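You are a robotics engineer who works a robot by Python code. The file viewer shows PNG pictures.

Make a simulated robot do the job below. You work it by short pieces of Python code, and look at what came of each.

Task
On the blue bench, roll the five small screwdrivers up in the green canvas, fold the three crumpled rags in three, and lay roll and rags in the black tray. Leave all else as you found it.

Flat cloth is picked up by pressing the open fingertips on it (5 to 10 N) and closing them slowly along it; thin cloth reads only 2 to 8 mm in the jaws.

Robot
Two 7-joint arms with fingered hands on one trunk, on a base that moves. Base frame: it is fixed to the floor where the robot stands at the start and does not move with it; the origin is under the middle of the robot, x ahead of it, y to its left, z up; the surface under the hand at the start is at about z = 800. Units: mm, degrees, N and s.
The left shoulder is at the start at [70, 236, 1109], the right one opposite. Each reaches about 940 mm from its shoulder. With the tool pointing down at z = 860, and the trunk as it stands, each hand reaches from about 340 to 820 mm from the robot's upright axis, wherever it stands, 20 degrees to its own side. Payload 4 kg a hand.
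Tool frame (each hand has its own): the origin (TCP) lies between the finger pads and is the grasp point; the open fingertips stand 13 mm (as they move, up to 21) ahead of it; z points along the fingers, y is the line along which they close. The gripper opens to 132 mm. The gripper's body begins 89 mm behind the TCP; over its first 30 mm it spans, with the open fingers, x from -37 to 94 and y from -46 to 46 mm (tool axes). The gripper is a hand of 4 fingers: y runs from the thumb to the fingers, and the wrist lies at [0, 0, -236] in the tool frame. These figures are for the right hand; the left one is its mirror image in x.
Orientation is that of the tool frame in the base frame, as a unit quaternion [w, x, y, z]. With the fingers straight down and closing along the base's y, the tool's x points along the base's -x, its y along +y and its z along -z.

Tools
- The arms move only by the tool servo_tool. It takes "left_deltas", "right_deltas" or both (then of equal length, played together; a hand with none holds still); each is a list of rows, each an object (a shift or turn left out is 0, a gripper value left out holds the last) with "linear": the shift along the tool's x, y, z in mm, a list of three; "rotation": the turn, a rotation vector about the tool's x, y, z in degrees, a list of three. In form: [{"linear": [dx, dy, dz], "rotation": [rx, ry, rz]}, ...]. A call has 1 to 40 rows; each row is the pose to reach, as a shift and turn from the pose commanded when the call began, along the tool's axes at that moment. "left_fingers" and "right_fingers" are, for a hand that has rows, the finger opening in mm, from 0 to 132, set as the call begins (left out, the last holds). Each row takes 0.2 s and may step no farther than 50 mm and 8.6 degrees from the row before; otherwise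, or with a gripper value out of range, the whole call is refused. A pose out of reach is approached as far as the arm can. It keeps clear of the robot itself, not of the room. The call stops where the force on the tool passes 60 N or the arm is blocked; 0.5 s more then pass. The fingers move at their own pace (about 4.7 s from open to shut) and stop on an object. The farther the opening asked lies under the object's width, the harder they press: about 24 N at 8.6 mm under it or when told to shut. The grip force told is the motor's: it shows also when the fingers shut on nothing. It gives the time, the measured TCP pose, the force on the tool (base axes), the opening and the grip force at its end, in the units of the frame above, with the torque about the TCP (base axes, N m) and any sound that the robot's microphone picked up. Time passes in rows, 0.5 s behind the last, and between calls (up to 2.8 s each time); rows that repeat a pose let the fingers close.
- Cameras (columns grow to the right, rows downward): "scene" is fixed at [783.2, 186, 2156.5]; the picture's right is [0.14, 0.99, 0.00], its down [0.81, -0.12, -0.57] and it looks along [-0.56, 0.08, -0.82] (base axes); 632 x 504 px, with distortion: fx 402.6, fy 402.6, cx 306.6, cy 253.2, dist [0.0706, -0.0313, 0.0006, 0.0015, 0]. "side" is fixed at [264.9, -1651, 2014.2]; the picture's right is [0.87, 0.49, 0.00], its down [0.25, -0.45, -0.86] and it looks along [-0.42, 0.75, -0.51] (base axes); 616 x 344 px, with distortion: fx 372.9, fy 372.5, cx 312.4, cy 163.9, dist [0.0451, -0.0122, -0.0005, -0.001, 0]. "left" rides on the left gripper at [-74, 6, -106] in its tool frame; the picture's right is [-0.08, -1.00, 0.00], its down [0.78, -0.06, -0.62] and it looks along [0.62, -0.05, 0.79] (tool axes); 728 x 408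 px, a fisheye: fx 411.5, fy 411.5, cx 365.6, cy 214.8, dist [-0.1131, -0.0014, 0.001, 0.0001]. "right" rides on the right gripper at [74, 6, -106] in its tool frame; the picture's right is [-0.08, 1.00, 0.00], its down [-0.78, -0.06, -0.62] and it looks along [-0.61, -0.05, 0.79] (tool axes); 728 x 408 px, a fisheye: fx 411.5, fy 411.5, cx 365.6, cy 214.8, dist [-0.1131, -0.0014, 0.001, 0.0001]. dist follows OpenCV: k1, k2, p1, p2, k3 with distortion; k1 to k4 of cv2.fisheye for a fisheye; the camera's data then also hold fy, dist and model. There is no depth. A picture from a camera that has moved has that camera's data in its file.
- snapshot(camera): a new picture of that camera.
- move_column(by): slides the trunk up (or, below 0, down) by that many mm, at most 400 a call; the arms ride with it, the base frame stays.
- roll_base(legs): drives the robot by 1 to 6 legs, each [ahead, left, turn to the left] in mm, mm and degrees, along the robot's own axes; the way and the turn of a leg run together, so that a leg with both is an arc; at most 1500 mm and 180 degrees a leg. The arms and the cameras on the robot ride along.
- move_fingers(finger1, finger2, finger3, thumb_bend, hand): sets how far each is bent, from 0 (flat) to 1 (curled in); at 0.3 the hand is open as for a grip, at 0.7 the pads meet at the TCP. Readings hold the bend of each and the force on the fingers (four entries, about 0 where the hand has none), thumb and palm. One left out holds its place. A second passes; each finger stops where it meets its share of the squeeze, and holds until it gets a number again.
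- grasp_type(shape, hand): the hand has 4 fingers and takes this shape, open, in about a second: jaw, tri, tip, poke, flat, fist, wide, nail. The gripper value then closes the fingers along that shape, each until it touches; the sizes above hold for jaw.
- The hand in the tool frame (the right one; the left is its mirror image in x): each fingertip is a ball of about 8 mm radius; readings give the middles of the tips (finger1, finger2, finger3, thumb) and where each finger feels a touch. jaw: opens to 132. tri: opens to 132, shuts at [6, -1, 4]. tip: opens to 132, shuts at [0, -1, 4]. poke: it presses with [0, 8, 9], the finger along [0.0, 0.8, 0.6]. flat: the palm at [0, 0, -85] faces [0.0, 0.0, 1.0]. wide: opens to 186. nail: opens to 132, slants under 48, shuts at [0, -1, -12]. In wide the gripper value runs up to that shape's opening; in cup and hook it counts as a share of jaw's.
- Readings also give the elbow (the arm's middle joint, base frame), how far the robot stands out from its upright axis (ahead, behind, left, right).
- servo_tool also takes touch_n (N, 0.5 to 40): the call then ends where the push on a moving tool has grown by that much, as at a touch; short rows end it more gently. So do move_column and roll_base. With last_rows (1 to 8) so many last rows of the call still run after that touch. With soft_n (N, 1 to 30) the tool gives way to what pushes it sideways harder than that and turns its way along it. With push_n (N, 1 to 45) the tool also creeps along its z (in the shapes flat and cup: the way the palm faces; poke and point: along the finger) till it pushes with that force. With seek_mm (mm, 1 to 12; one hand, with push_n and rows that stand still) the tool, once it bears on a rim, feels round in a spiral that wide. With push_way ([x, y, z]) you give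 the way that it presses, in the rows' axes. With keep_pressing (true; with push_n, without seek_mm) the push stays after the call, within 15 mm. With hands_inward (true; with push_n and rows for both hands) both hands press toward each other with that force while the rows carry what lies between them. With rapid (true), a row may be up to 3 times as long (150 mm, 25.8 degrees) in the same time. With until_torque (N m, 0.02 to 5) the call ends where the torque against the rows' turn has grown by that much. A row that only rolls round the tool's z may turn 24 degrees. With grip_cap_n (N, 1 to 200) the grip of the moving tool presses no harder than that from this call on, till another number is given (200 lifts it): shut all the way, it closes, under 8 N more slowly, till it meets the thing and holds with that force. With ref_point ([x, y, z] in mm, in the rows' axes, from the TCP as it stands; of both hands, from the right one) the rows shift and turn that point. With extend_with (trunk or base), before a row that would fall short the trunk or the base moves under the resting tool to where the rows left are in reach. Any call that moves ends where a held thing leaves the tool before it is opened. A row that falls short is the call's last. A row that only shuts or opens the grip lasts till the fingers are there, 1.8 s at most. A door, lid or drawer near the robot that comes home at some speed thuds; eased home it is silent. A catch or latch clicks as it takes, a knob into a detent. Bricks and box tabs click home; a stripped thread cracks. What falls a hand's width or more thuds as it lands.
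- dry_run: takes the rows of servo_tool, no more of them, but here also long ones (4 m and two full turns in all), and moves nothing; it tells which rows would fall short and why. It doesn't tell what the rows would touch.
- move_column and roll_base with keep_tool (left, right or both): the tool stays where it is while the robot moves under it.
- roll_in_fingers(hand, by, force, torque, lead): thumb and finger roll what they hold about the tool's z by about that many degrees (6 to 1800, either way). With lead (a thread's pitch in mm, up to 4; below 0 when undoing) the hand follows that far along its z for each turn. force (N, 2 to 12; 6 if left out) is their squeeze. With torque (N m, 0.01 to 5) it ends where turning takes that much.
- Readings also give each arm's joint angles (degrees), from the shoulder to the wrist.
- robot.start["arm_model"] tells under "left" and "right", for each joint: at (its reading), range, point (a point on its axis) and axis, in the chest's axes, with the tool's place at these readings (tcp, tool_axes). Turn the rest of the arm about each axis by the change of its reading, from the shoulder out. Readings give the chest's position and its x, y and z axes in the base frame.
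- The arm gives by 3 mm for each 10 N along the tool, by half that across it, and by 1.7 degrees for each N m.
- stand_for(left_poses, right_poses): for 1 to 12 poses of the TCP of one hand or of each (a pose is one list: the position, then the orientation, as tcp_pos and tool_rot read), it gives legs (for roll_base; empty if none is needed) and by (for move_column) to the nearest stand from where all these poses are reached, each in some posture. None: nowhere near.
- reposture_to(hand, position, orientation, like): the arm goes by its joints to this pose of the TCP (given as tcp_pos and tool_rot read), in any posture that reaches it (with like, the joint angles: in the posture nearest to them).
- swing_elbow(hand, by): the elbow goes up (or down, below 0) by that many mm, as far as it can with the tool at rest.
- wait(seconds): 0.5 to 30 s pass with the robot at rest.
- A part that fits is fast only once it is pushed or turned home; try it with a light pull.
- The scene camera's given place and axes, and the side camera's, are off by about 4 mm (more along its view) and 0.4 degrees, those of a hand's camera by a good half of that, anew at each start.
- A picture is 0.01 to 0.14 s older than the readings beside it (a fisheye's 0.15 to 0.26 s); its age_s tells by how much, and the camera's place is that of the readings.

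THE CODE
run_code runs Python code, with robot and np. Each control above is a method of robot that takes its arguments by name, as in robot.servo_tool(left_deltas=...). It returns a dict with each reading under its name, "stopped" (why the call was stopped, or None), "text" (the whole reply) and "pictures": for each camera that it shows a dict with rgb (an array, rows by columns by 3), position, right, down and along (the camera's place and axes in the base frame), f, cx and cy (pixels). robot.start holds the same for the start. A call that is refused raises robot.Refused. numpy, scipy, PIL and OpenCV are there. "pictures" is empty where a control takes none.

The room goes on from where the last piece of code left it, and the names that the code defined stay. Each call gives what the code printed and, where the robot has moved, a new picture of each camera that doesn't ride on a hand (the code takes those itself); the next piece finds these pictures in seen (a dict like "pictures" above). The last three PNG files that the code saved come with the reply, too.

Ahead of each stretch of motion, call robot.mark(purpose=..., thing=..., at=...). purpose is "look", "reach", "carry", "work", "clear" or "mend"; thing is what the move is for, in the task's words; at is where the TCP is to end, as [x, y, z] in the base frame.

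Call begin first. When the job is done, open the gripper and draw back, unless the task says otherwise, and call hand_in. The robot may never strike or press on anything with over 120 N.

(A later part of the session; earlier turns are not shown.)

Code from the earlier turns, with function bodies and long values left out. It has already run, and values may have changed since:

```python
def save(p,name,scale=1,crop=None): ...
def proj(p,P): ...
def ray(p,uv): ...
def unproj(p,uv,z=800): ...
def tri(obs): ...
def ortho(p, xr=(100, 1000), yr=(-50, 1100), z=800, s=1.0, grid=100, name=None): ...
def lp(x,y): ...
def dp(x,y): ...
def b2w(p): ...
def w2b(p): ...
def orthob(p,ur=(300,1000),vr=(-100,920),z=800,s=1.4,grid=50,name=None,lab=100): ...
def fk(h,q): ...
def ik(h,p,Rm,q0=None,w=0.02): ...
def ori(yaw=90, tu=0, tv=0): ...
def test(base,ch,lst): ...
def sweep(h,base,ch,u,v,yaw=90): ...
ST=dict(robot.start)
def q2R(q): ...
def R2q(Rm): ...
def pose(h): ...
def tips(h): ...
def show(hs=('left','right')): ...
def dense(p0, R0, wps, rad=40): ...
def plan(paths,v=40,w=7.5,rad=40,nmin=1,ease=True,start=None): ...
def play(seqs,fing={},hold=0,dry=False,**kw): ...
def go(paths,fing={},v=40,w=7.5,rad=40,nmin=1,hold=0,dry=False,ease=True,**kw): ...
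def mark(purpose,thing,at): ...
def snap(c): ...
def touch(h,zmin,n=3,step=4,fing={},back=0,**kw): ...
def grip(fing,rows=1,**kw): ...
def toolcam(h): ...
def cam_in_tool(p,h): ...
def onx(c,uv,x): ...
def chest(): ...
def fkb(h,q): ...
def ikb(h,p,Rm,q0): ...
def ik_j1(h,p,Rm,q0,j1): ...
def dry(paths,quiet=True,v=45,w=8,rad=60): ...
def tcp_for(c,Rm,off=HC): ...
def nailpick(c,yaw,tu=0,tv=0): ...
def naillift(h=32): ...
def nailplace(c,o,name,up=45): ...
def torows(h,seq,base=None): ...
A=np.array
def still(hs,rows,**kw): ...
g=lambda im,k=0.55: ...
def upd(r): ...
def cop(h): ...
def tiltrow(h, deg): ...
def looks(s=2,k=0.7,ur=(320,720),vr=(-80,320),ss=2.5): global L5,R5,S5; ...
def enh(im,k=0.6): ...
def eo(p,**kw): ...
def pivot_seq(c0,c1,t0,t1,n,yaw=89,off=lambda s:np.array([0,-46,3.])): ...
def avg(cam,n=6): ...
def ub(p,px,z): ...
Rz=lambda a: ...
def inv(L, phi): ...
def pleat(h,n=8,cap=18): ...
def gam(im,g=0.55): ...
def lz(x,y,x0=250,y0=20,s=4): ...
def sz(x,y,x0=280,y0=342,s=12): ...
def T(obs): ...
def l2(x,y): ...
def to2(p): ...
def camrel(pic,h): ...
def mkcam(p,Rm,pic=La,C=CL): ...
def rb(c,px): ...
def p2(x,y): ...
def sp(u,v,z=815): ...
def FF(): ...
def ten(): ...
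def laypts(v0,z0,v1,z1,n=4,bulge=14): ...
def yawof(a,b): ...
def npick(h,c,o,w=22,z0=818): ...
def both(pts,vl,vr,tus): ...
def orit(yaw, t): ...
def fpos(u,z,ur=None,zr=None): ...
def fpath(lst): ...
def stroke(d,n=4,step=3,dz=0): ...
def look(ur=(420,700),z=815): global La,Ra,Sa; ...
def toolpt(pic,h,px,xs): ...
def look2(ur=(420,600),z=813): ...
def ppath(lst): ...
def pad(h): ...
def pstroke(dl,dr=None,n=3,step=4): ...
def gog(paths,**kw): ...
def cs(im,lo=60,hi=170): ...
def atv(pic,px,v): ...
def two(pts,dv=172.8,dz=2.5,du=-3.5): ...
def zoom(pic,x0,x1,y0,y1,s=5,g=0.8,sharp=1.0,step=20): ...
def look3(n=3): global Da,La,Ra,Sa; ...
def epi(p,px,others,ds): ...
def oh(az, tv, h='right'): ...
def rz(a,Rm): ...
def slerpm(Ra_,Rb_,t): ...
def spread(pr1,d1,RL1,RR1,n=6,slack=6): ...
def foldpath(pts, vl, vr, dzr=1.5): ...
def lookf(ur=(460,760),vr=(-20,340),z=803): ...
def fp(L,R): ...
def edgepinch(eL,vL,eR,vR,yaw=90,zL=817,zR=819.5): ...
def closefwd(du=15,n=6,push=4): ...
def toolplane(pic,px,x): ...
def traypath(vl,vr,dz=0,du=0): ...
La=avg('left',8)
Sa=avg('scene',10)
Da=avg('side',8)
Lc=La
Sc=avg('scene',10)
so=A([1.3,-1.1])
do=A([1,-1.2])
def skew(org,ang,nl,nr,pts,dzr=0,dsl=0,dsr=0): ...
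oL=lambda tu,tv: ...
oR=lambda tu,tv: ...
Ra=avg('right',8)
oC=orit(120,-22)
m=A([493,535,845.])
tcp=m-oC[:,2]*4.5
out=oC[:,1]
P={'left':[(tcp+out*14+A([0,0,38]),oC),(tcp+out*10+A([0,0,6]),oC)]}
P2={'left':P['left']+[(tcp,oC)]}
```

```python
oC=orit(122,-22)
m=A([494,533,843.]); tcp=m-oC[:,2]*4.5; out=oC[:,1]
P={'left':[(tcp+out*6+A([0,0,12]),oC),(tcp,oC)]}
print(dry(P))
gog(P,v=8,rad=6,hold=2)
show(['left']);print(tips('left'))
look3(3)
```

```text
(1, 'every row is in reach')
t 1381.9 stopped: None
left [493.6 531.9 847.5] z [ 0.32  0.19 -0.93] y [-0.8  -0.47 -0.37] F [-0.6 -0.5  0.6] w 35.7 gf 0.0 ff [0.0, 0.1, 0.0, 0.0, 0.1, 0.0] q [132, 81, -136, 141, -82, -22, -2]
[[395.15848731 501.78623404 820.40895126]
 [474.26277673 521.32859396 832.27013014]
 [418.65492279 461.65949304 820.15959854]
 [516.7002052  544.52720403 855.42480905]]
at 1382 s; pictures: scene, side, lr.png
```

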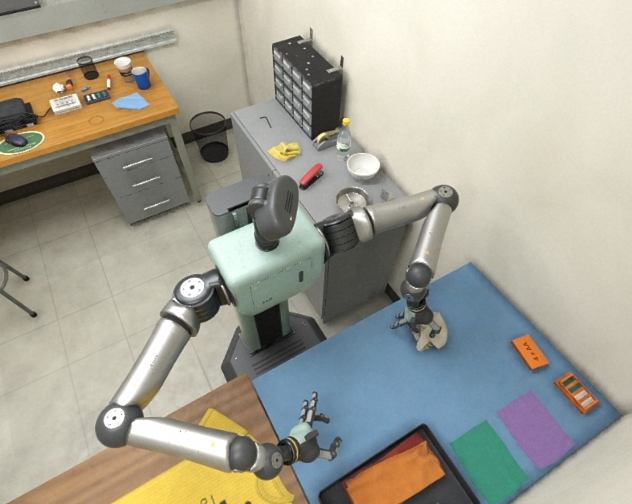

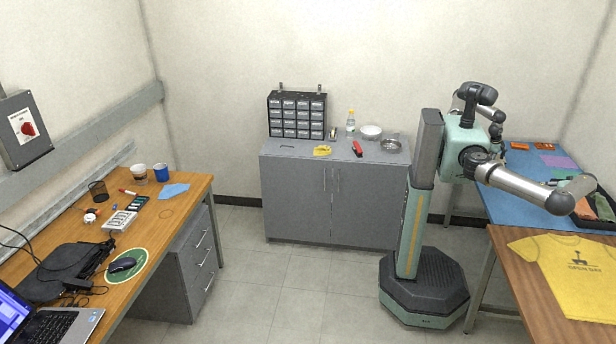

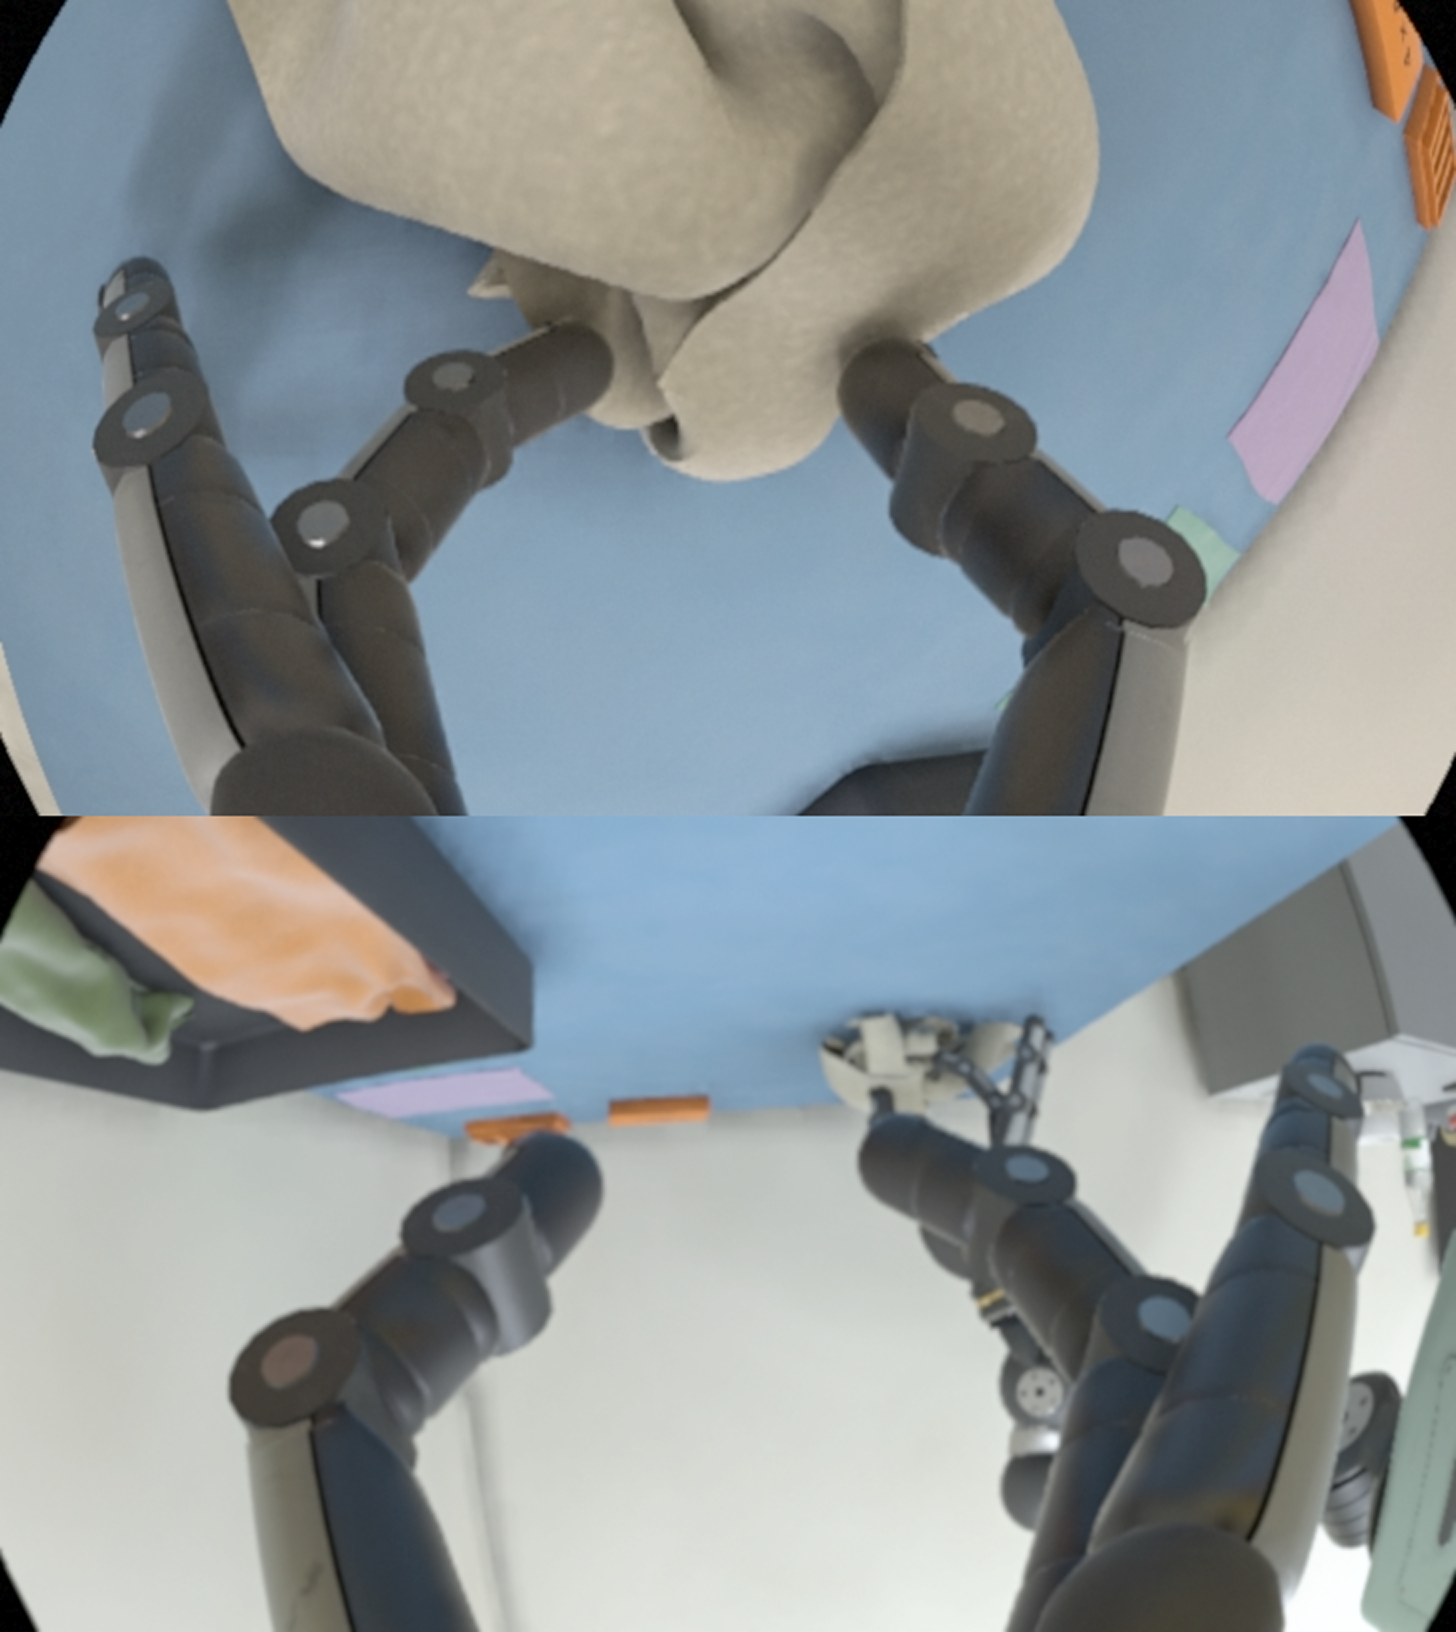

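```python
p,Rm=pose('left')
tg=p-Rm[:,1]*4+A([-0.53,0.85,0])*2
play({'left':[(p+(tg-p)*k/4,Rm) for k in range(1,5)]},{'left':0},hold=6,grip_cap_n=24)
show(['left'])
La1=avg('left',2)
mark('carry','cream rag',(630,270,1225))
gog({'left':[((520,535,885),orit(115,-12)),((560,520,925),ori(100,4,-6))]},v=14,rad=12)
show(['left'])
look3(2)
save(gam(La1['rgb'],0.9),'a.png',2)
```

```text
t 1384.4 stopped: None
left [495.  534.7 848.8] z [ 0.32  0.19 -0.93] y [-0.8  -0.47 -0.37] F [-0.  -0.9  0.1] w 0.0 gf 23.5 ff [0.0, 0.0, 0.1, 0.1, 0.1, 0.0] q [126, 82, -129, 140, -83, -22, -3]
t 1386.9 stopped: None
left [560.3 520.5 925. ] z [ 0.07 -0.11 -0.99] y [-0.98 -0.17 -0.06] F [ 0.1 -0.3 -0.6] w 0.0 gf 23.7 ff [0.0, 0.1, 0.0, 0.0, 0.1, 0.0] q [132, 71, -125, 113, -83, 16, -40]
at 1388 s; pictures: scene, side, lr.png, a.png
```

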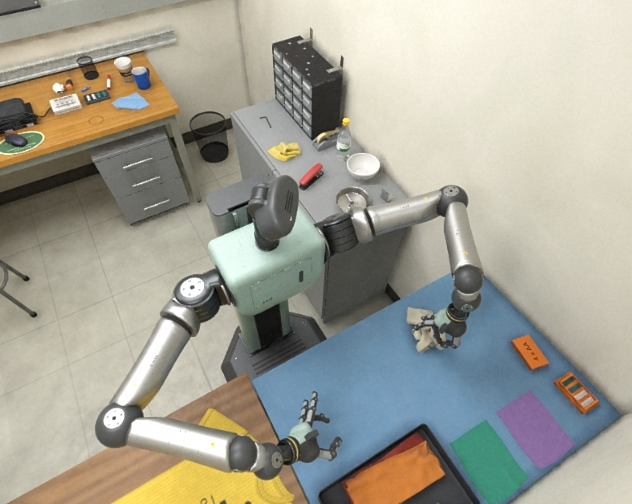

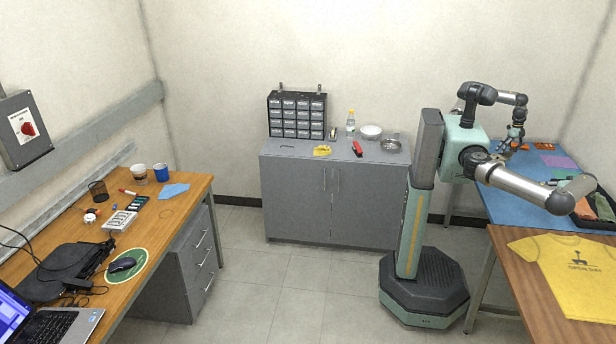

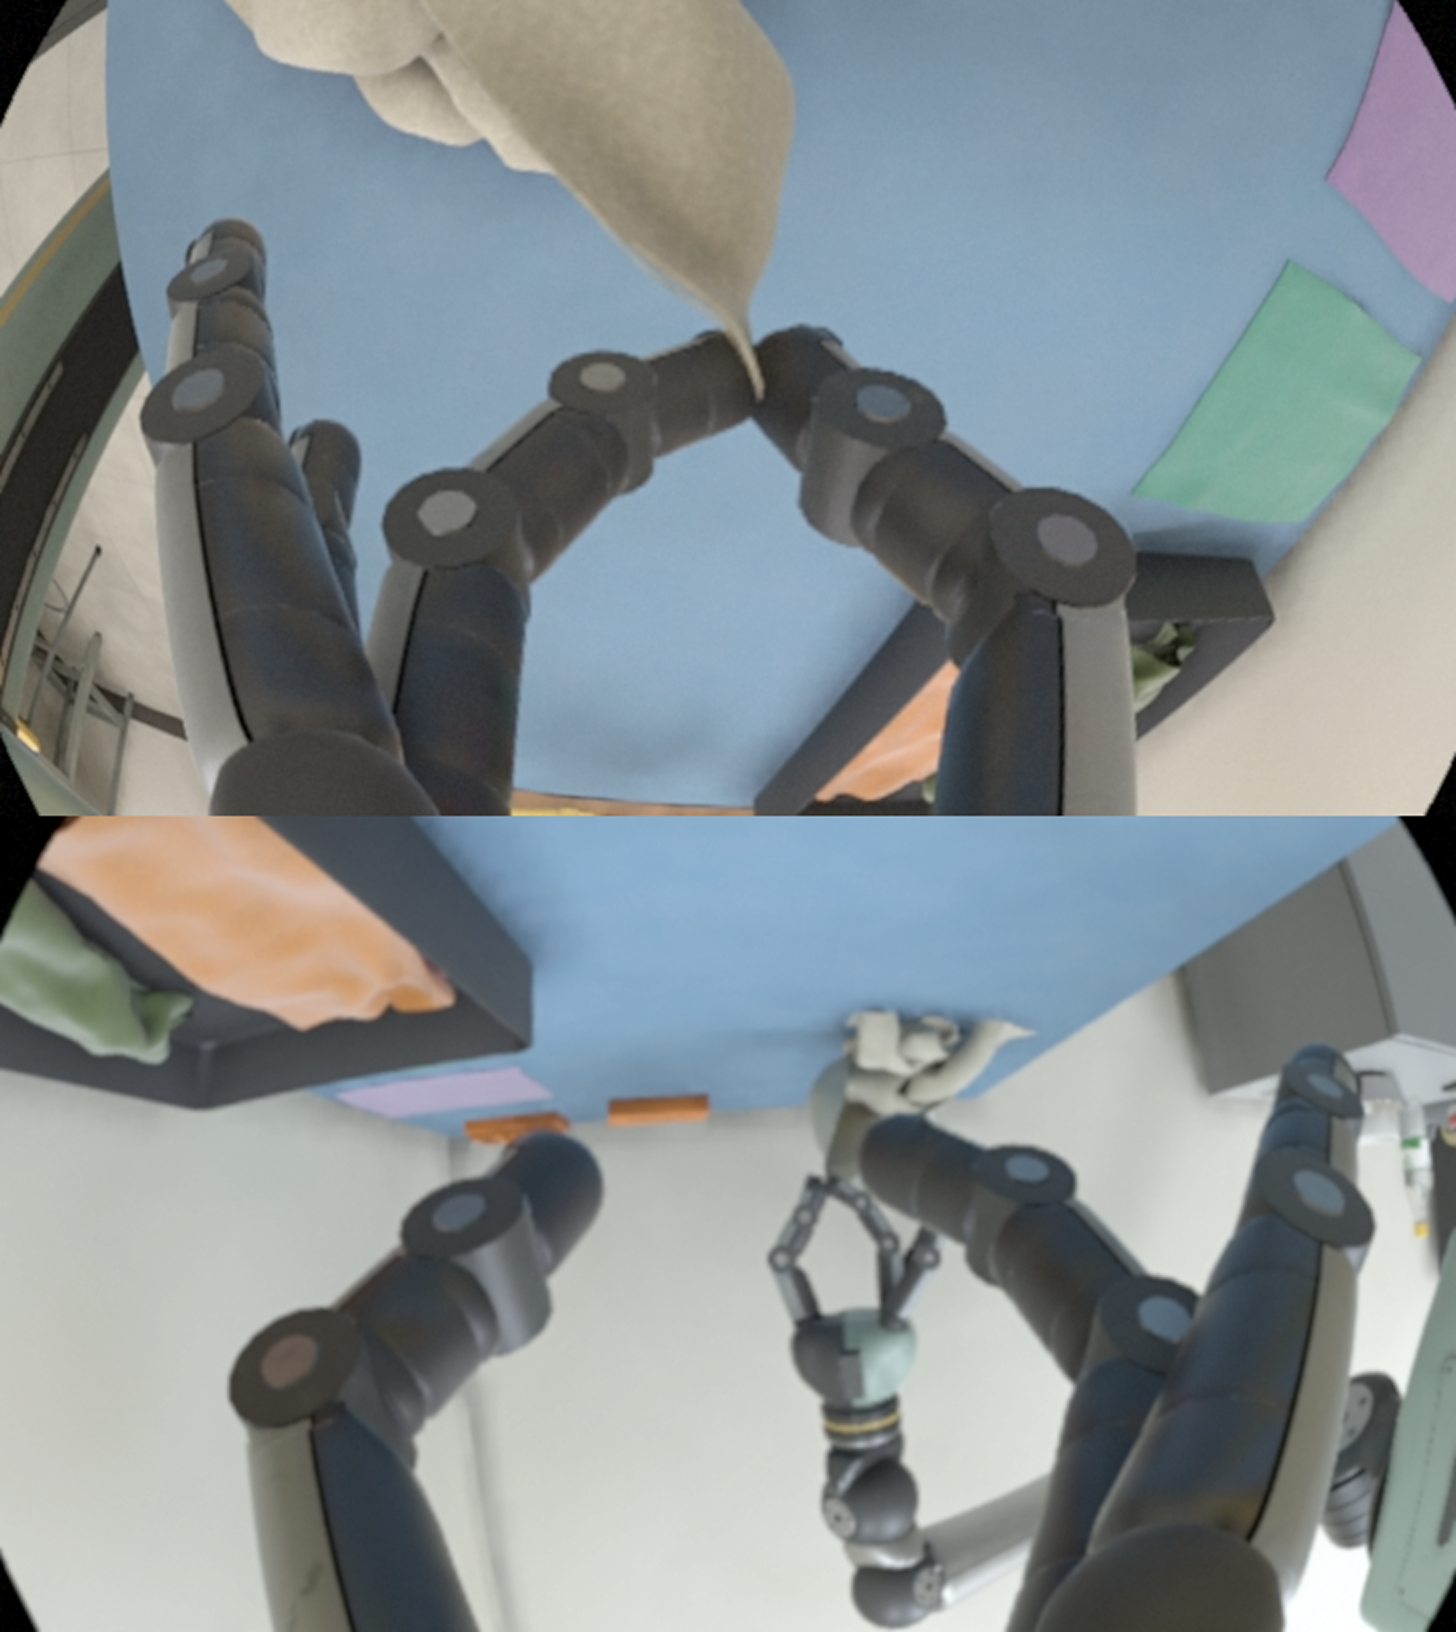

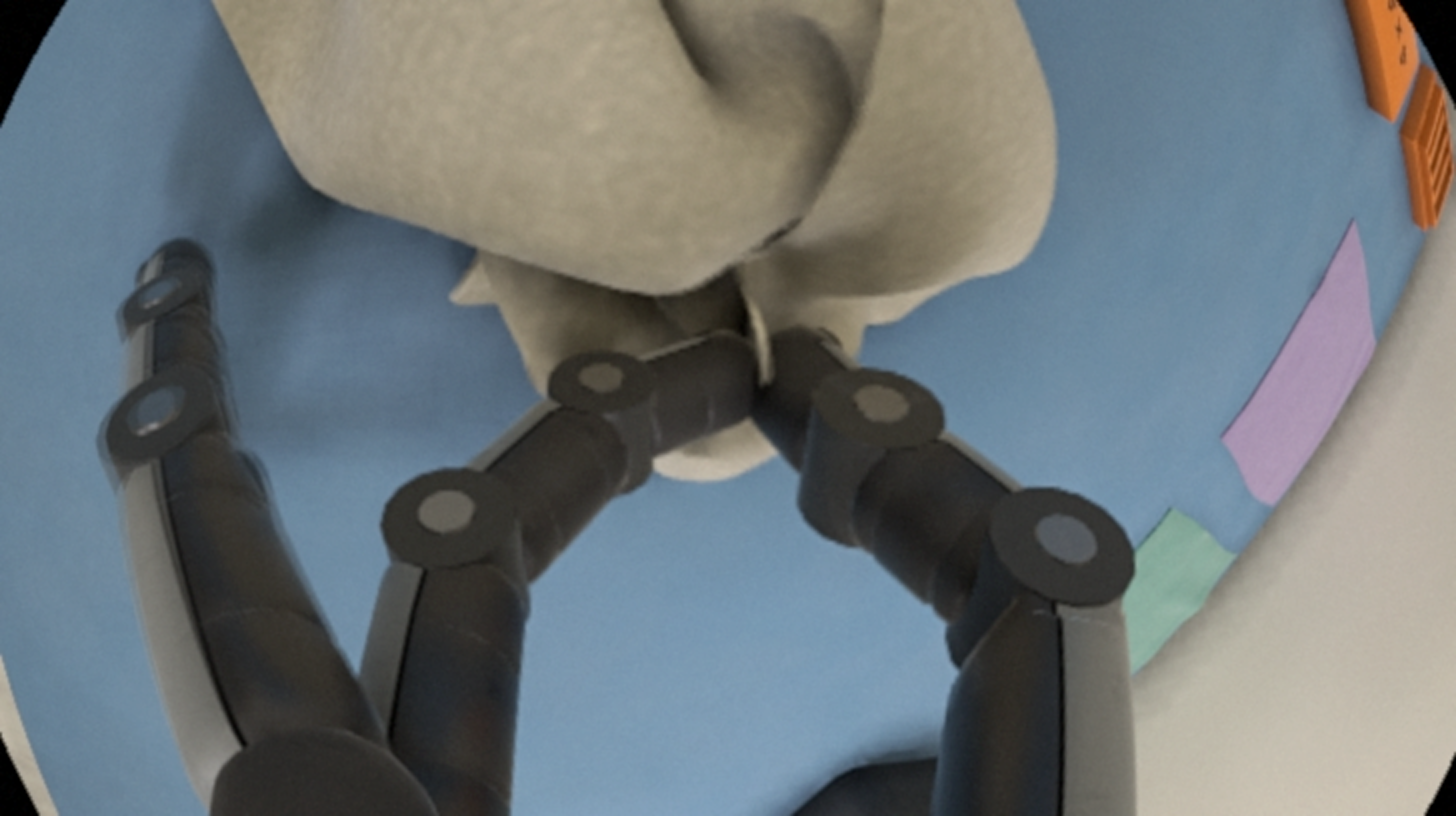

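```python
gog({'left':[((605,505,1050),ori(92,8,-14)),((630,420,1190),ori(90,8,-18)),((630,275,1235),ori(90,8,-15))]},v=26,rad=60,hold=12)
show(['left'])
look3(3)
save(np.hstack([zoom(Da,520,590,115,195,s=10,g=0.9,step=10),zoom(Sa,355,425,355,435,s=10,g=0.9,step=10)]),'b.png')
```

```text
t 1397.3 stopped: None
left [ 631.8  274.6 1235.3] z [ 0.14 -0.26 -0.96] y [-0.99 -0.04 -0.13] F [ 0.8 -0.5 -0.5] w 0.0 gf 24.3 ff [0.0, 0.0, 0.0, 0.0, 0.0, 0.0] q [154, 25, -124, 83, -77, 58, -33]
at 1399 s; pictures: scene, side, lr.png, b.png
```

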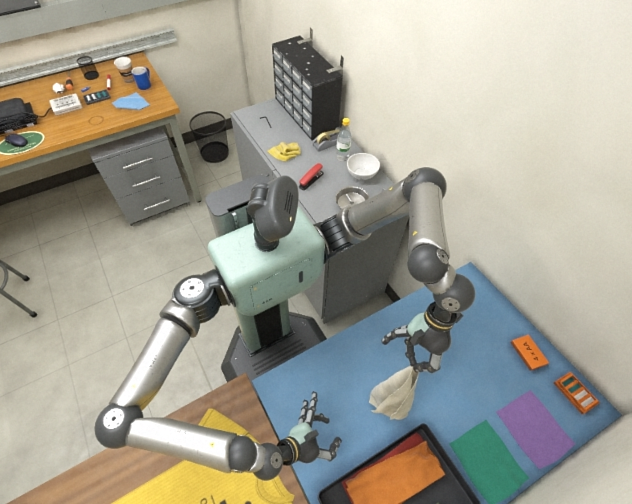

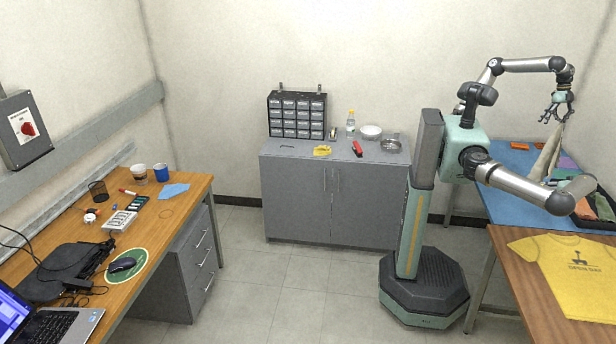

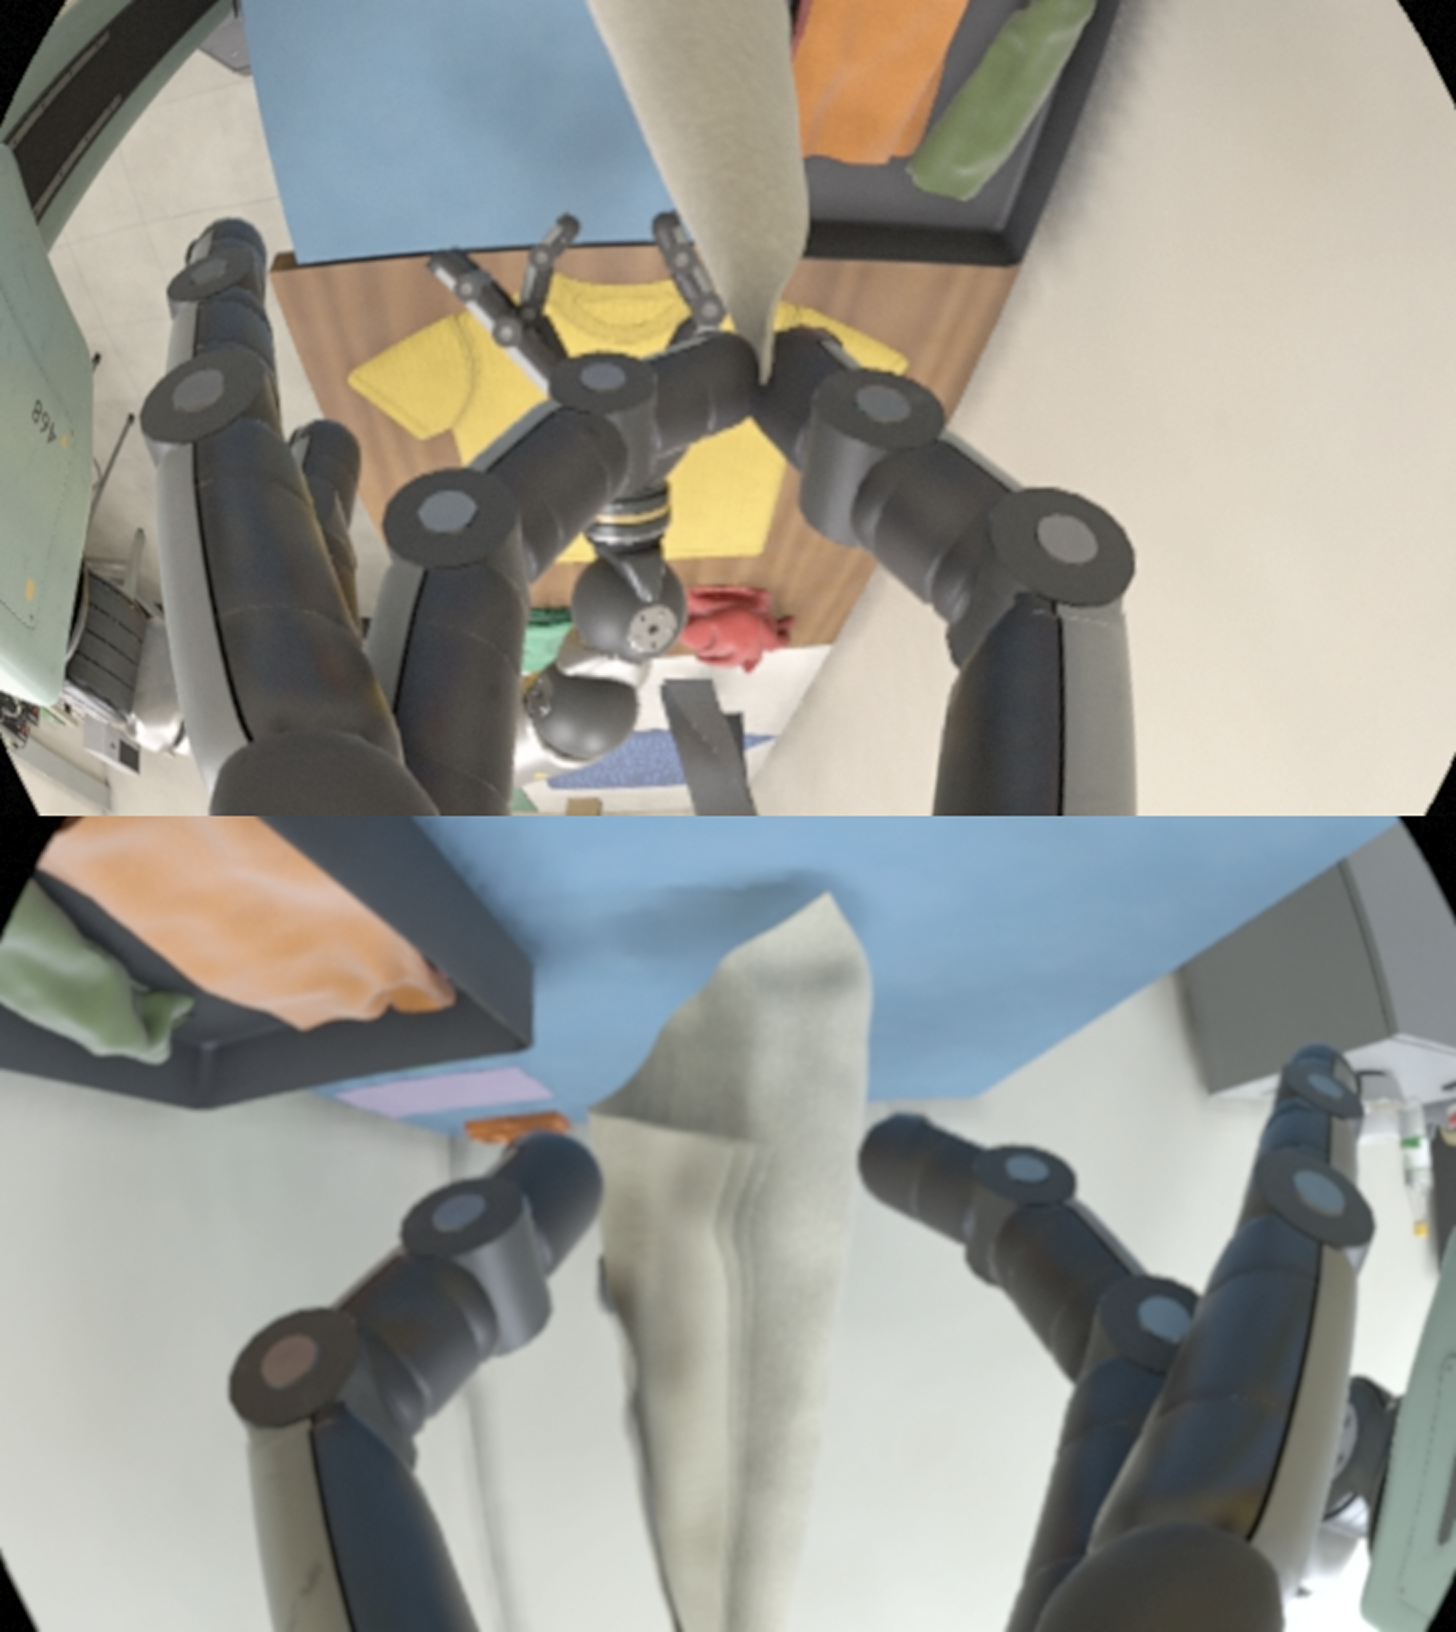

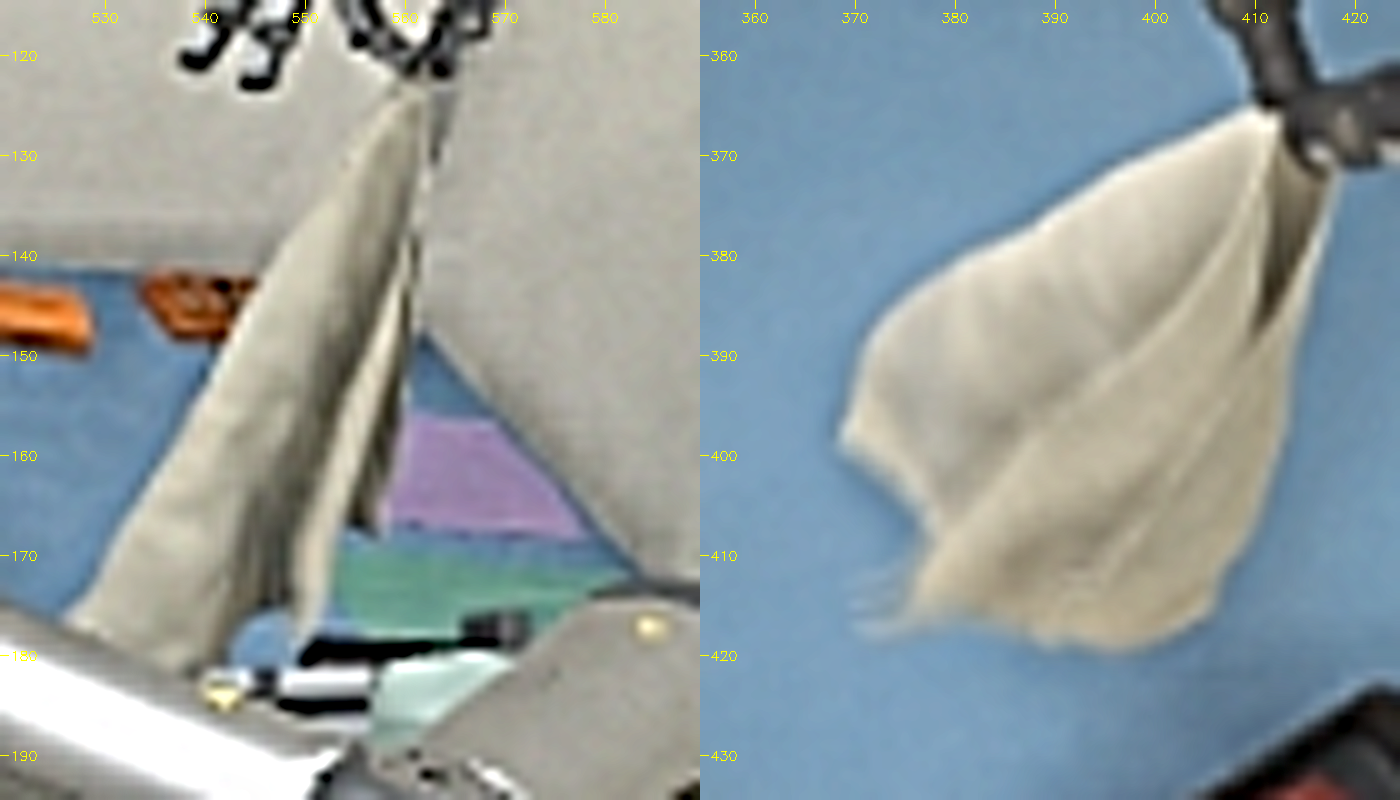

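```python
robot.wait(seconds=2)
look3(4)
save(zoom(Ra,270,450,30,408,s=3,g=1.1,sharp=1.5),'a.png')
save(np.hstack([zoom(Da,535,575,140,185,s=16,g=1.0,step=5),zoom(Sa,375,425,380,425,s=16,g=1.1,sharp=2,step=5)]),'b.png')
epi(Da,A((557,168))+do,[Ra,Sa],[2150,2175,2200,2225,2250,2275])
```

```text
2150 [ 583.   60. 1077.] [[472.7, 507.2], [323.5, 406.7]]
2175 [ 594.   80. 1066.] [[443.3, 470.4], [332.1, 407.8]]
2200 [ 605.   99. 1055.] [[415.4, 433.2], [340.5, 408.9]]
2225 [ 616.  119. 1044.] [[390.1, 397.5], [348.8, 409.9]]
2250 [ 626.  139. 1033.] [[367.8, 364.6], [357.0, 411.0]]
2275 [ 637.  158. 1022.] [[348.5, 335.1], [365.1, 412.0]]
at 1405 s; pictures: scene, side, lr.png, a.png, b.png
```

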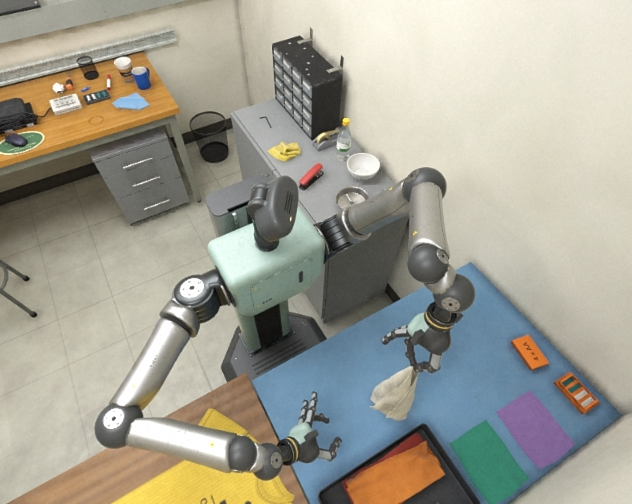

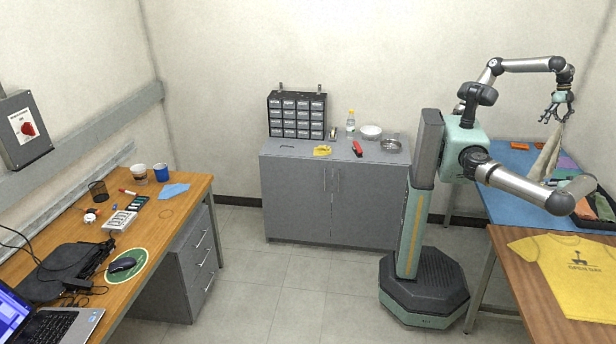

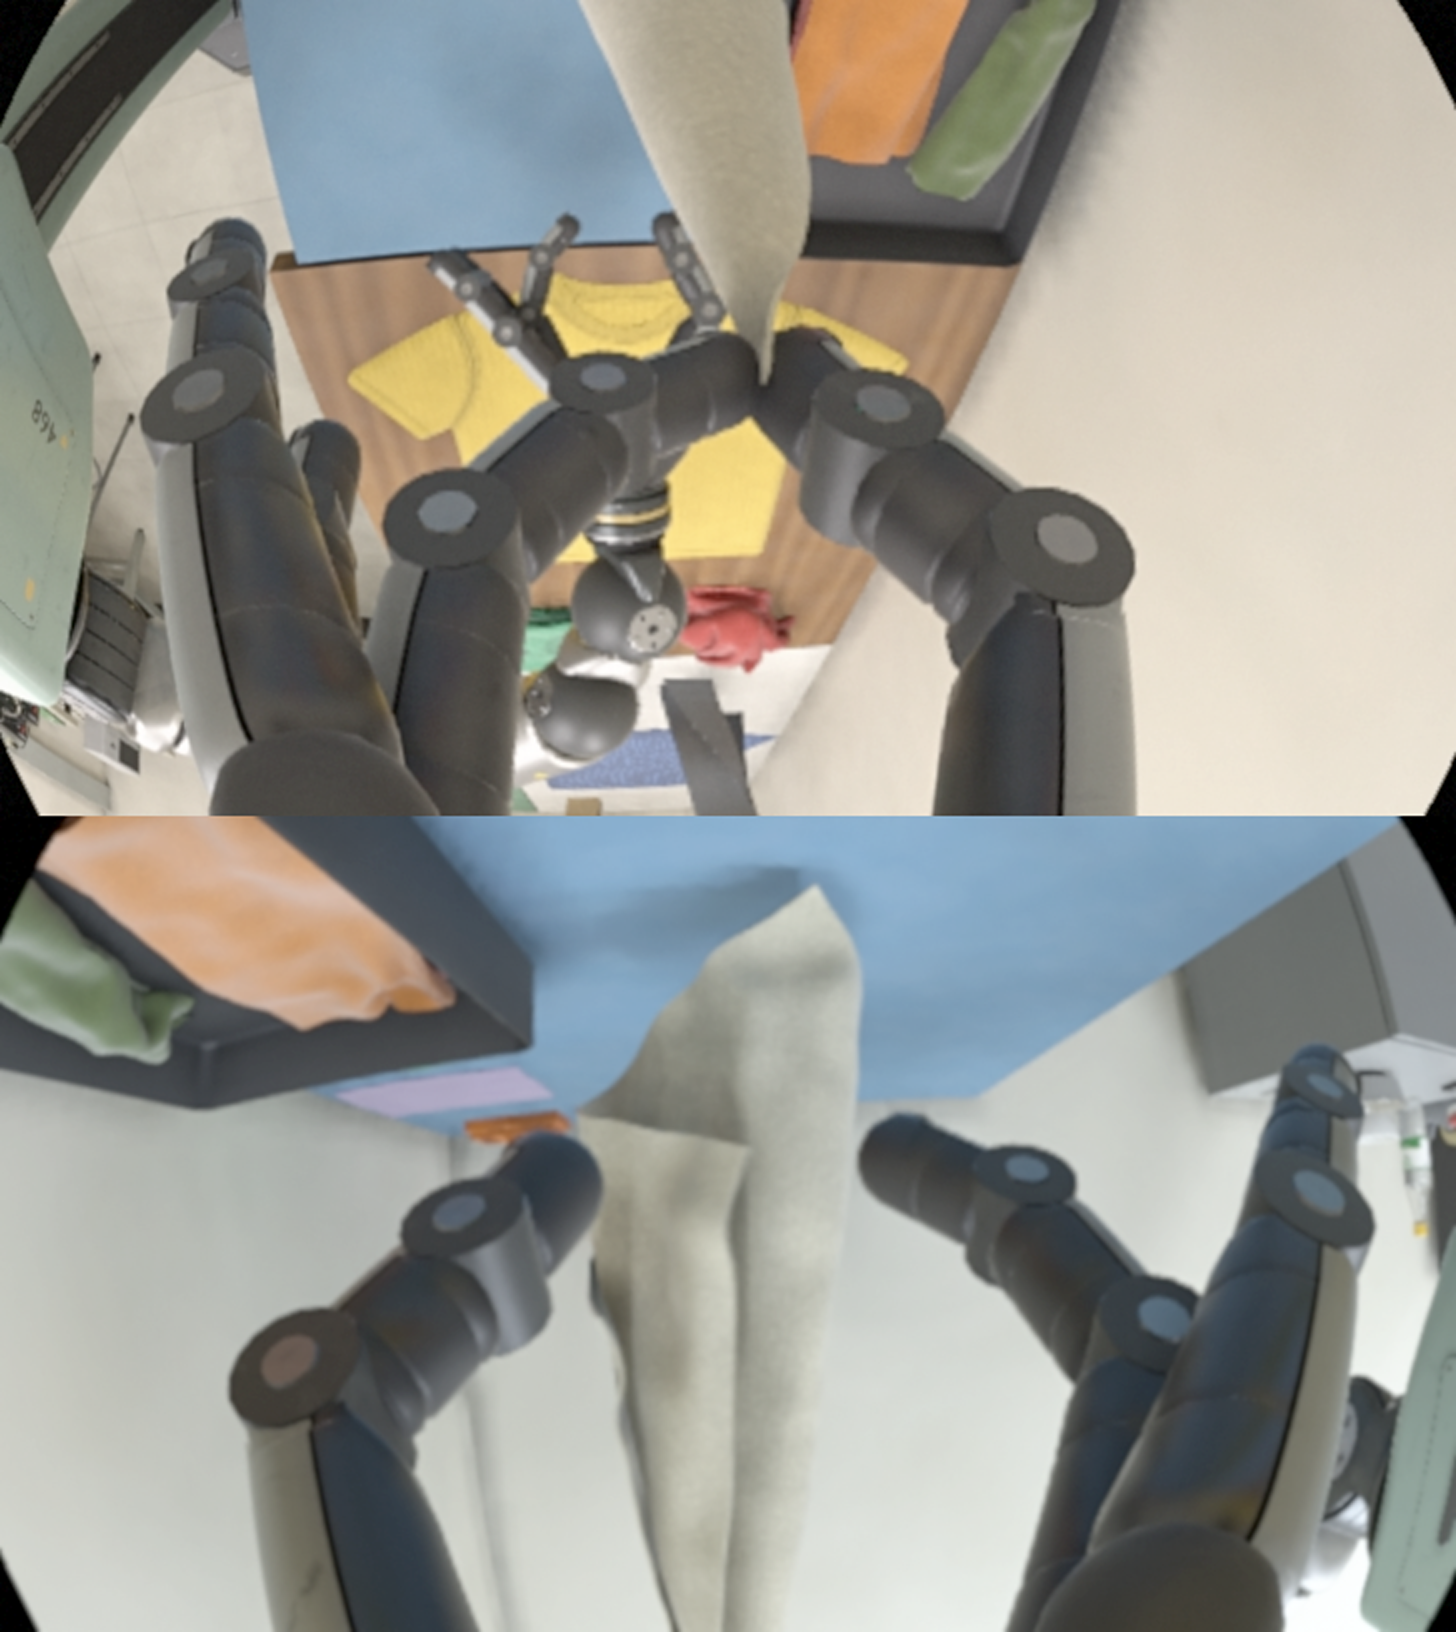

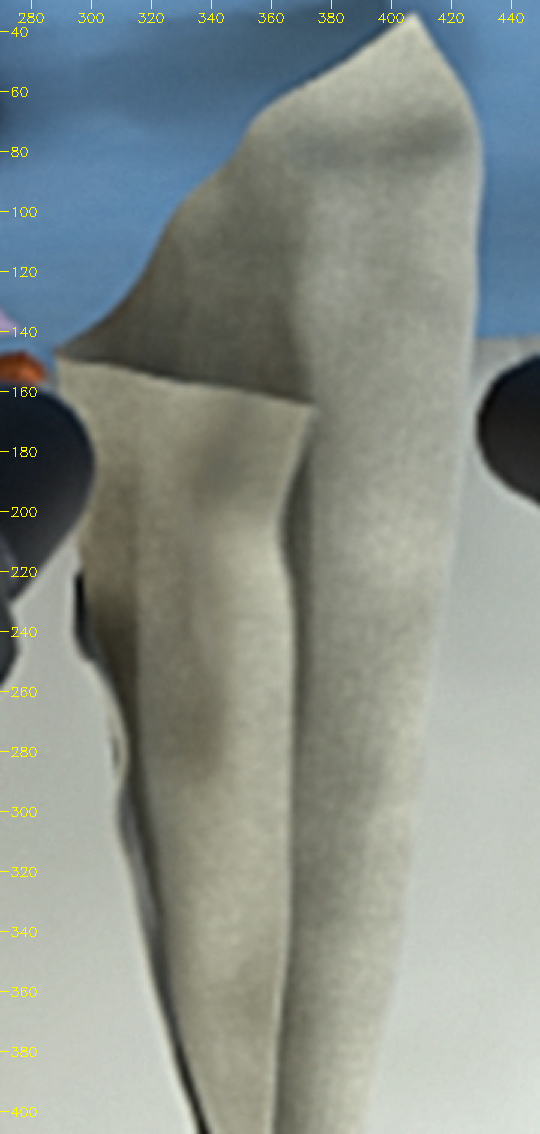

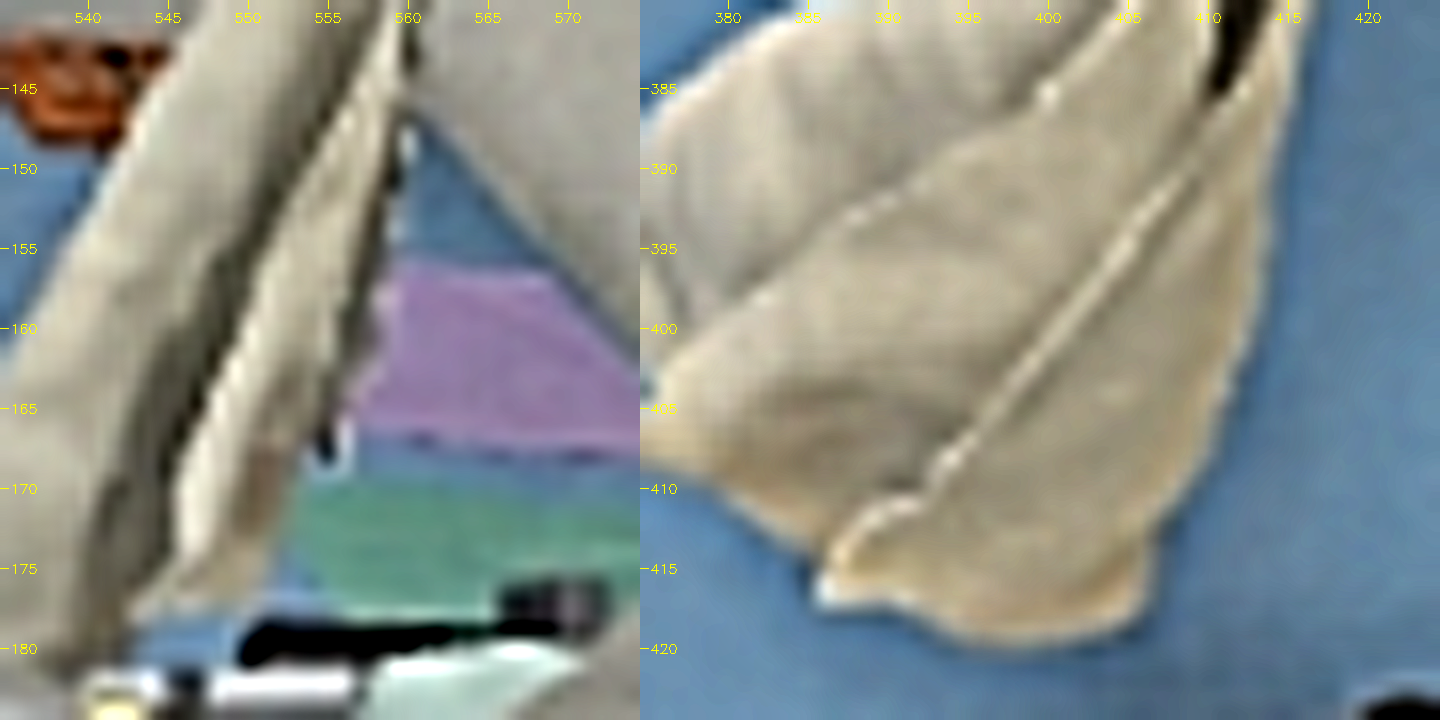

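```python
r=T([(Ra,(298,249)),(Sa,A((385.4,417.2))+so)]);print(r)
print(T([(Da,A((556,169))+do),(Sa,A((385.4,417.2))+so)]))
for z in (965,975):print(ub(Sa,A((391,417.3))+so,z),ub(Sa,A((398,420))+so,z))
print('other',T([(Ra,(375,165)),(Da,A((542.5,178))+do)]))
C=r[0]
RR=oh(-8,62)
mark('reach','cream rag',C+A([0,10,10]))
P={'right':[(C+A([-8,-55,14]),RR)]}
print(dry(P))
gog(P,fing={'right':24},v=18,hold=3)
show(['right']); print(tips('right'))
look3(3)
save(np.hstack([zoom(Da,520,590,115,195,s=10,g=0.9,step=10),zoom(Sa,350,420,370,450,s=10,g=1.0,step=10)]),'b.png')
```

```text
(array([671.1, 214.4, 977.4]), ([array([3.9, 0.4]), array([0.4, 1. ])],))
(array([667.6, 214.5, 983.6]), ([array([0.4, 0.2]), array([ 0. , -0.8])],))
[674.8 231.9 965. ] [689.7 244.6 965. ]
[675.8 229.  975. ] [690.6 241.6 975. ]
other (array([618.4, 214.4, 924.1]), ([array([-0.5,  0.6]), array([-0.1,  0.1])],))
(3, 'every row is in reach')
t 1406.8 stopped: None
right [663.5 159.5 991.7] z [ 0.13  0.87 -0.47] y [-0.99  0.14 -0.  ] F [-1.  -2.1  2.4] w 23.6 gf 0.2 ff [0.0, 0.0, 0.0, 0.0, 0.0, 0.0] q [91, 46, -92, 106, -28, 19, -11]
[[ 558.53639536  151.9950614   977.04212257]
 [ 644.84939845  166.30393181  989.86482603]
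 [ 560.85435196  174.39098728 1016.49322624]
 [ 684.83101495  160.49226036  989.52597901]]
at 1407 s; pictures: scene, side, lr.png, b.png
```

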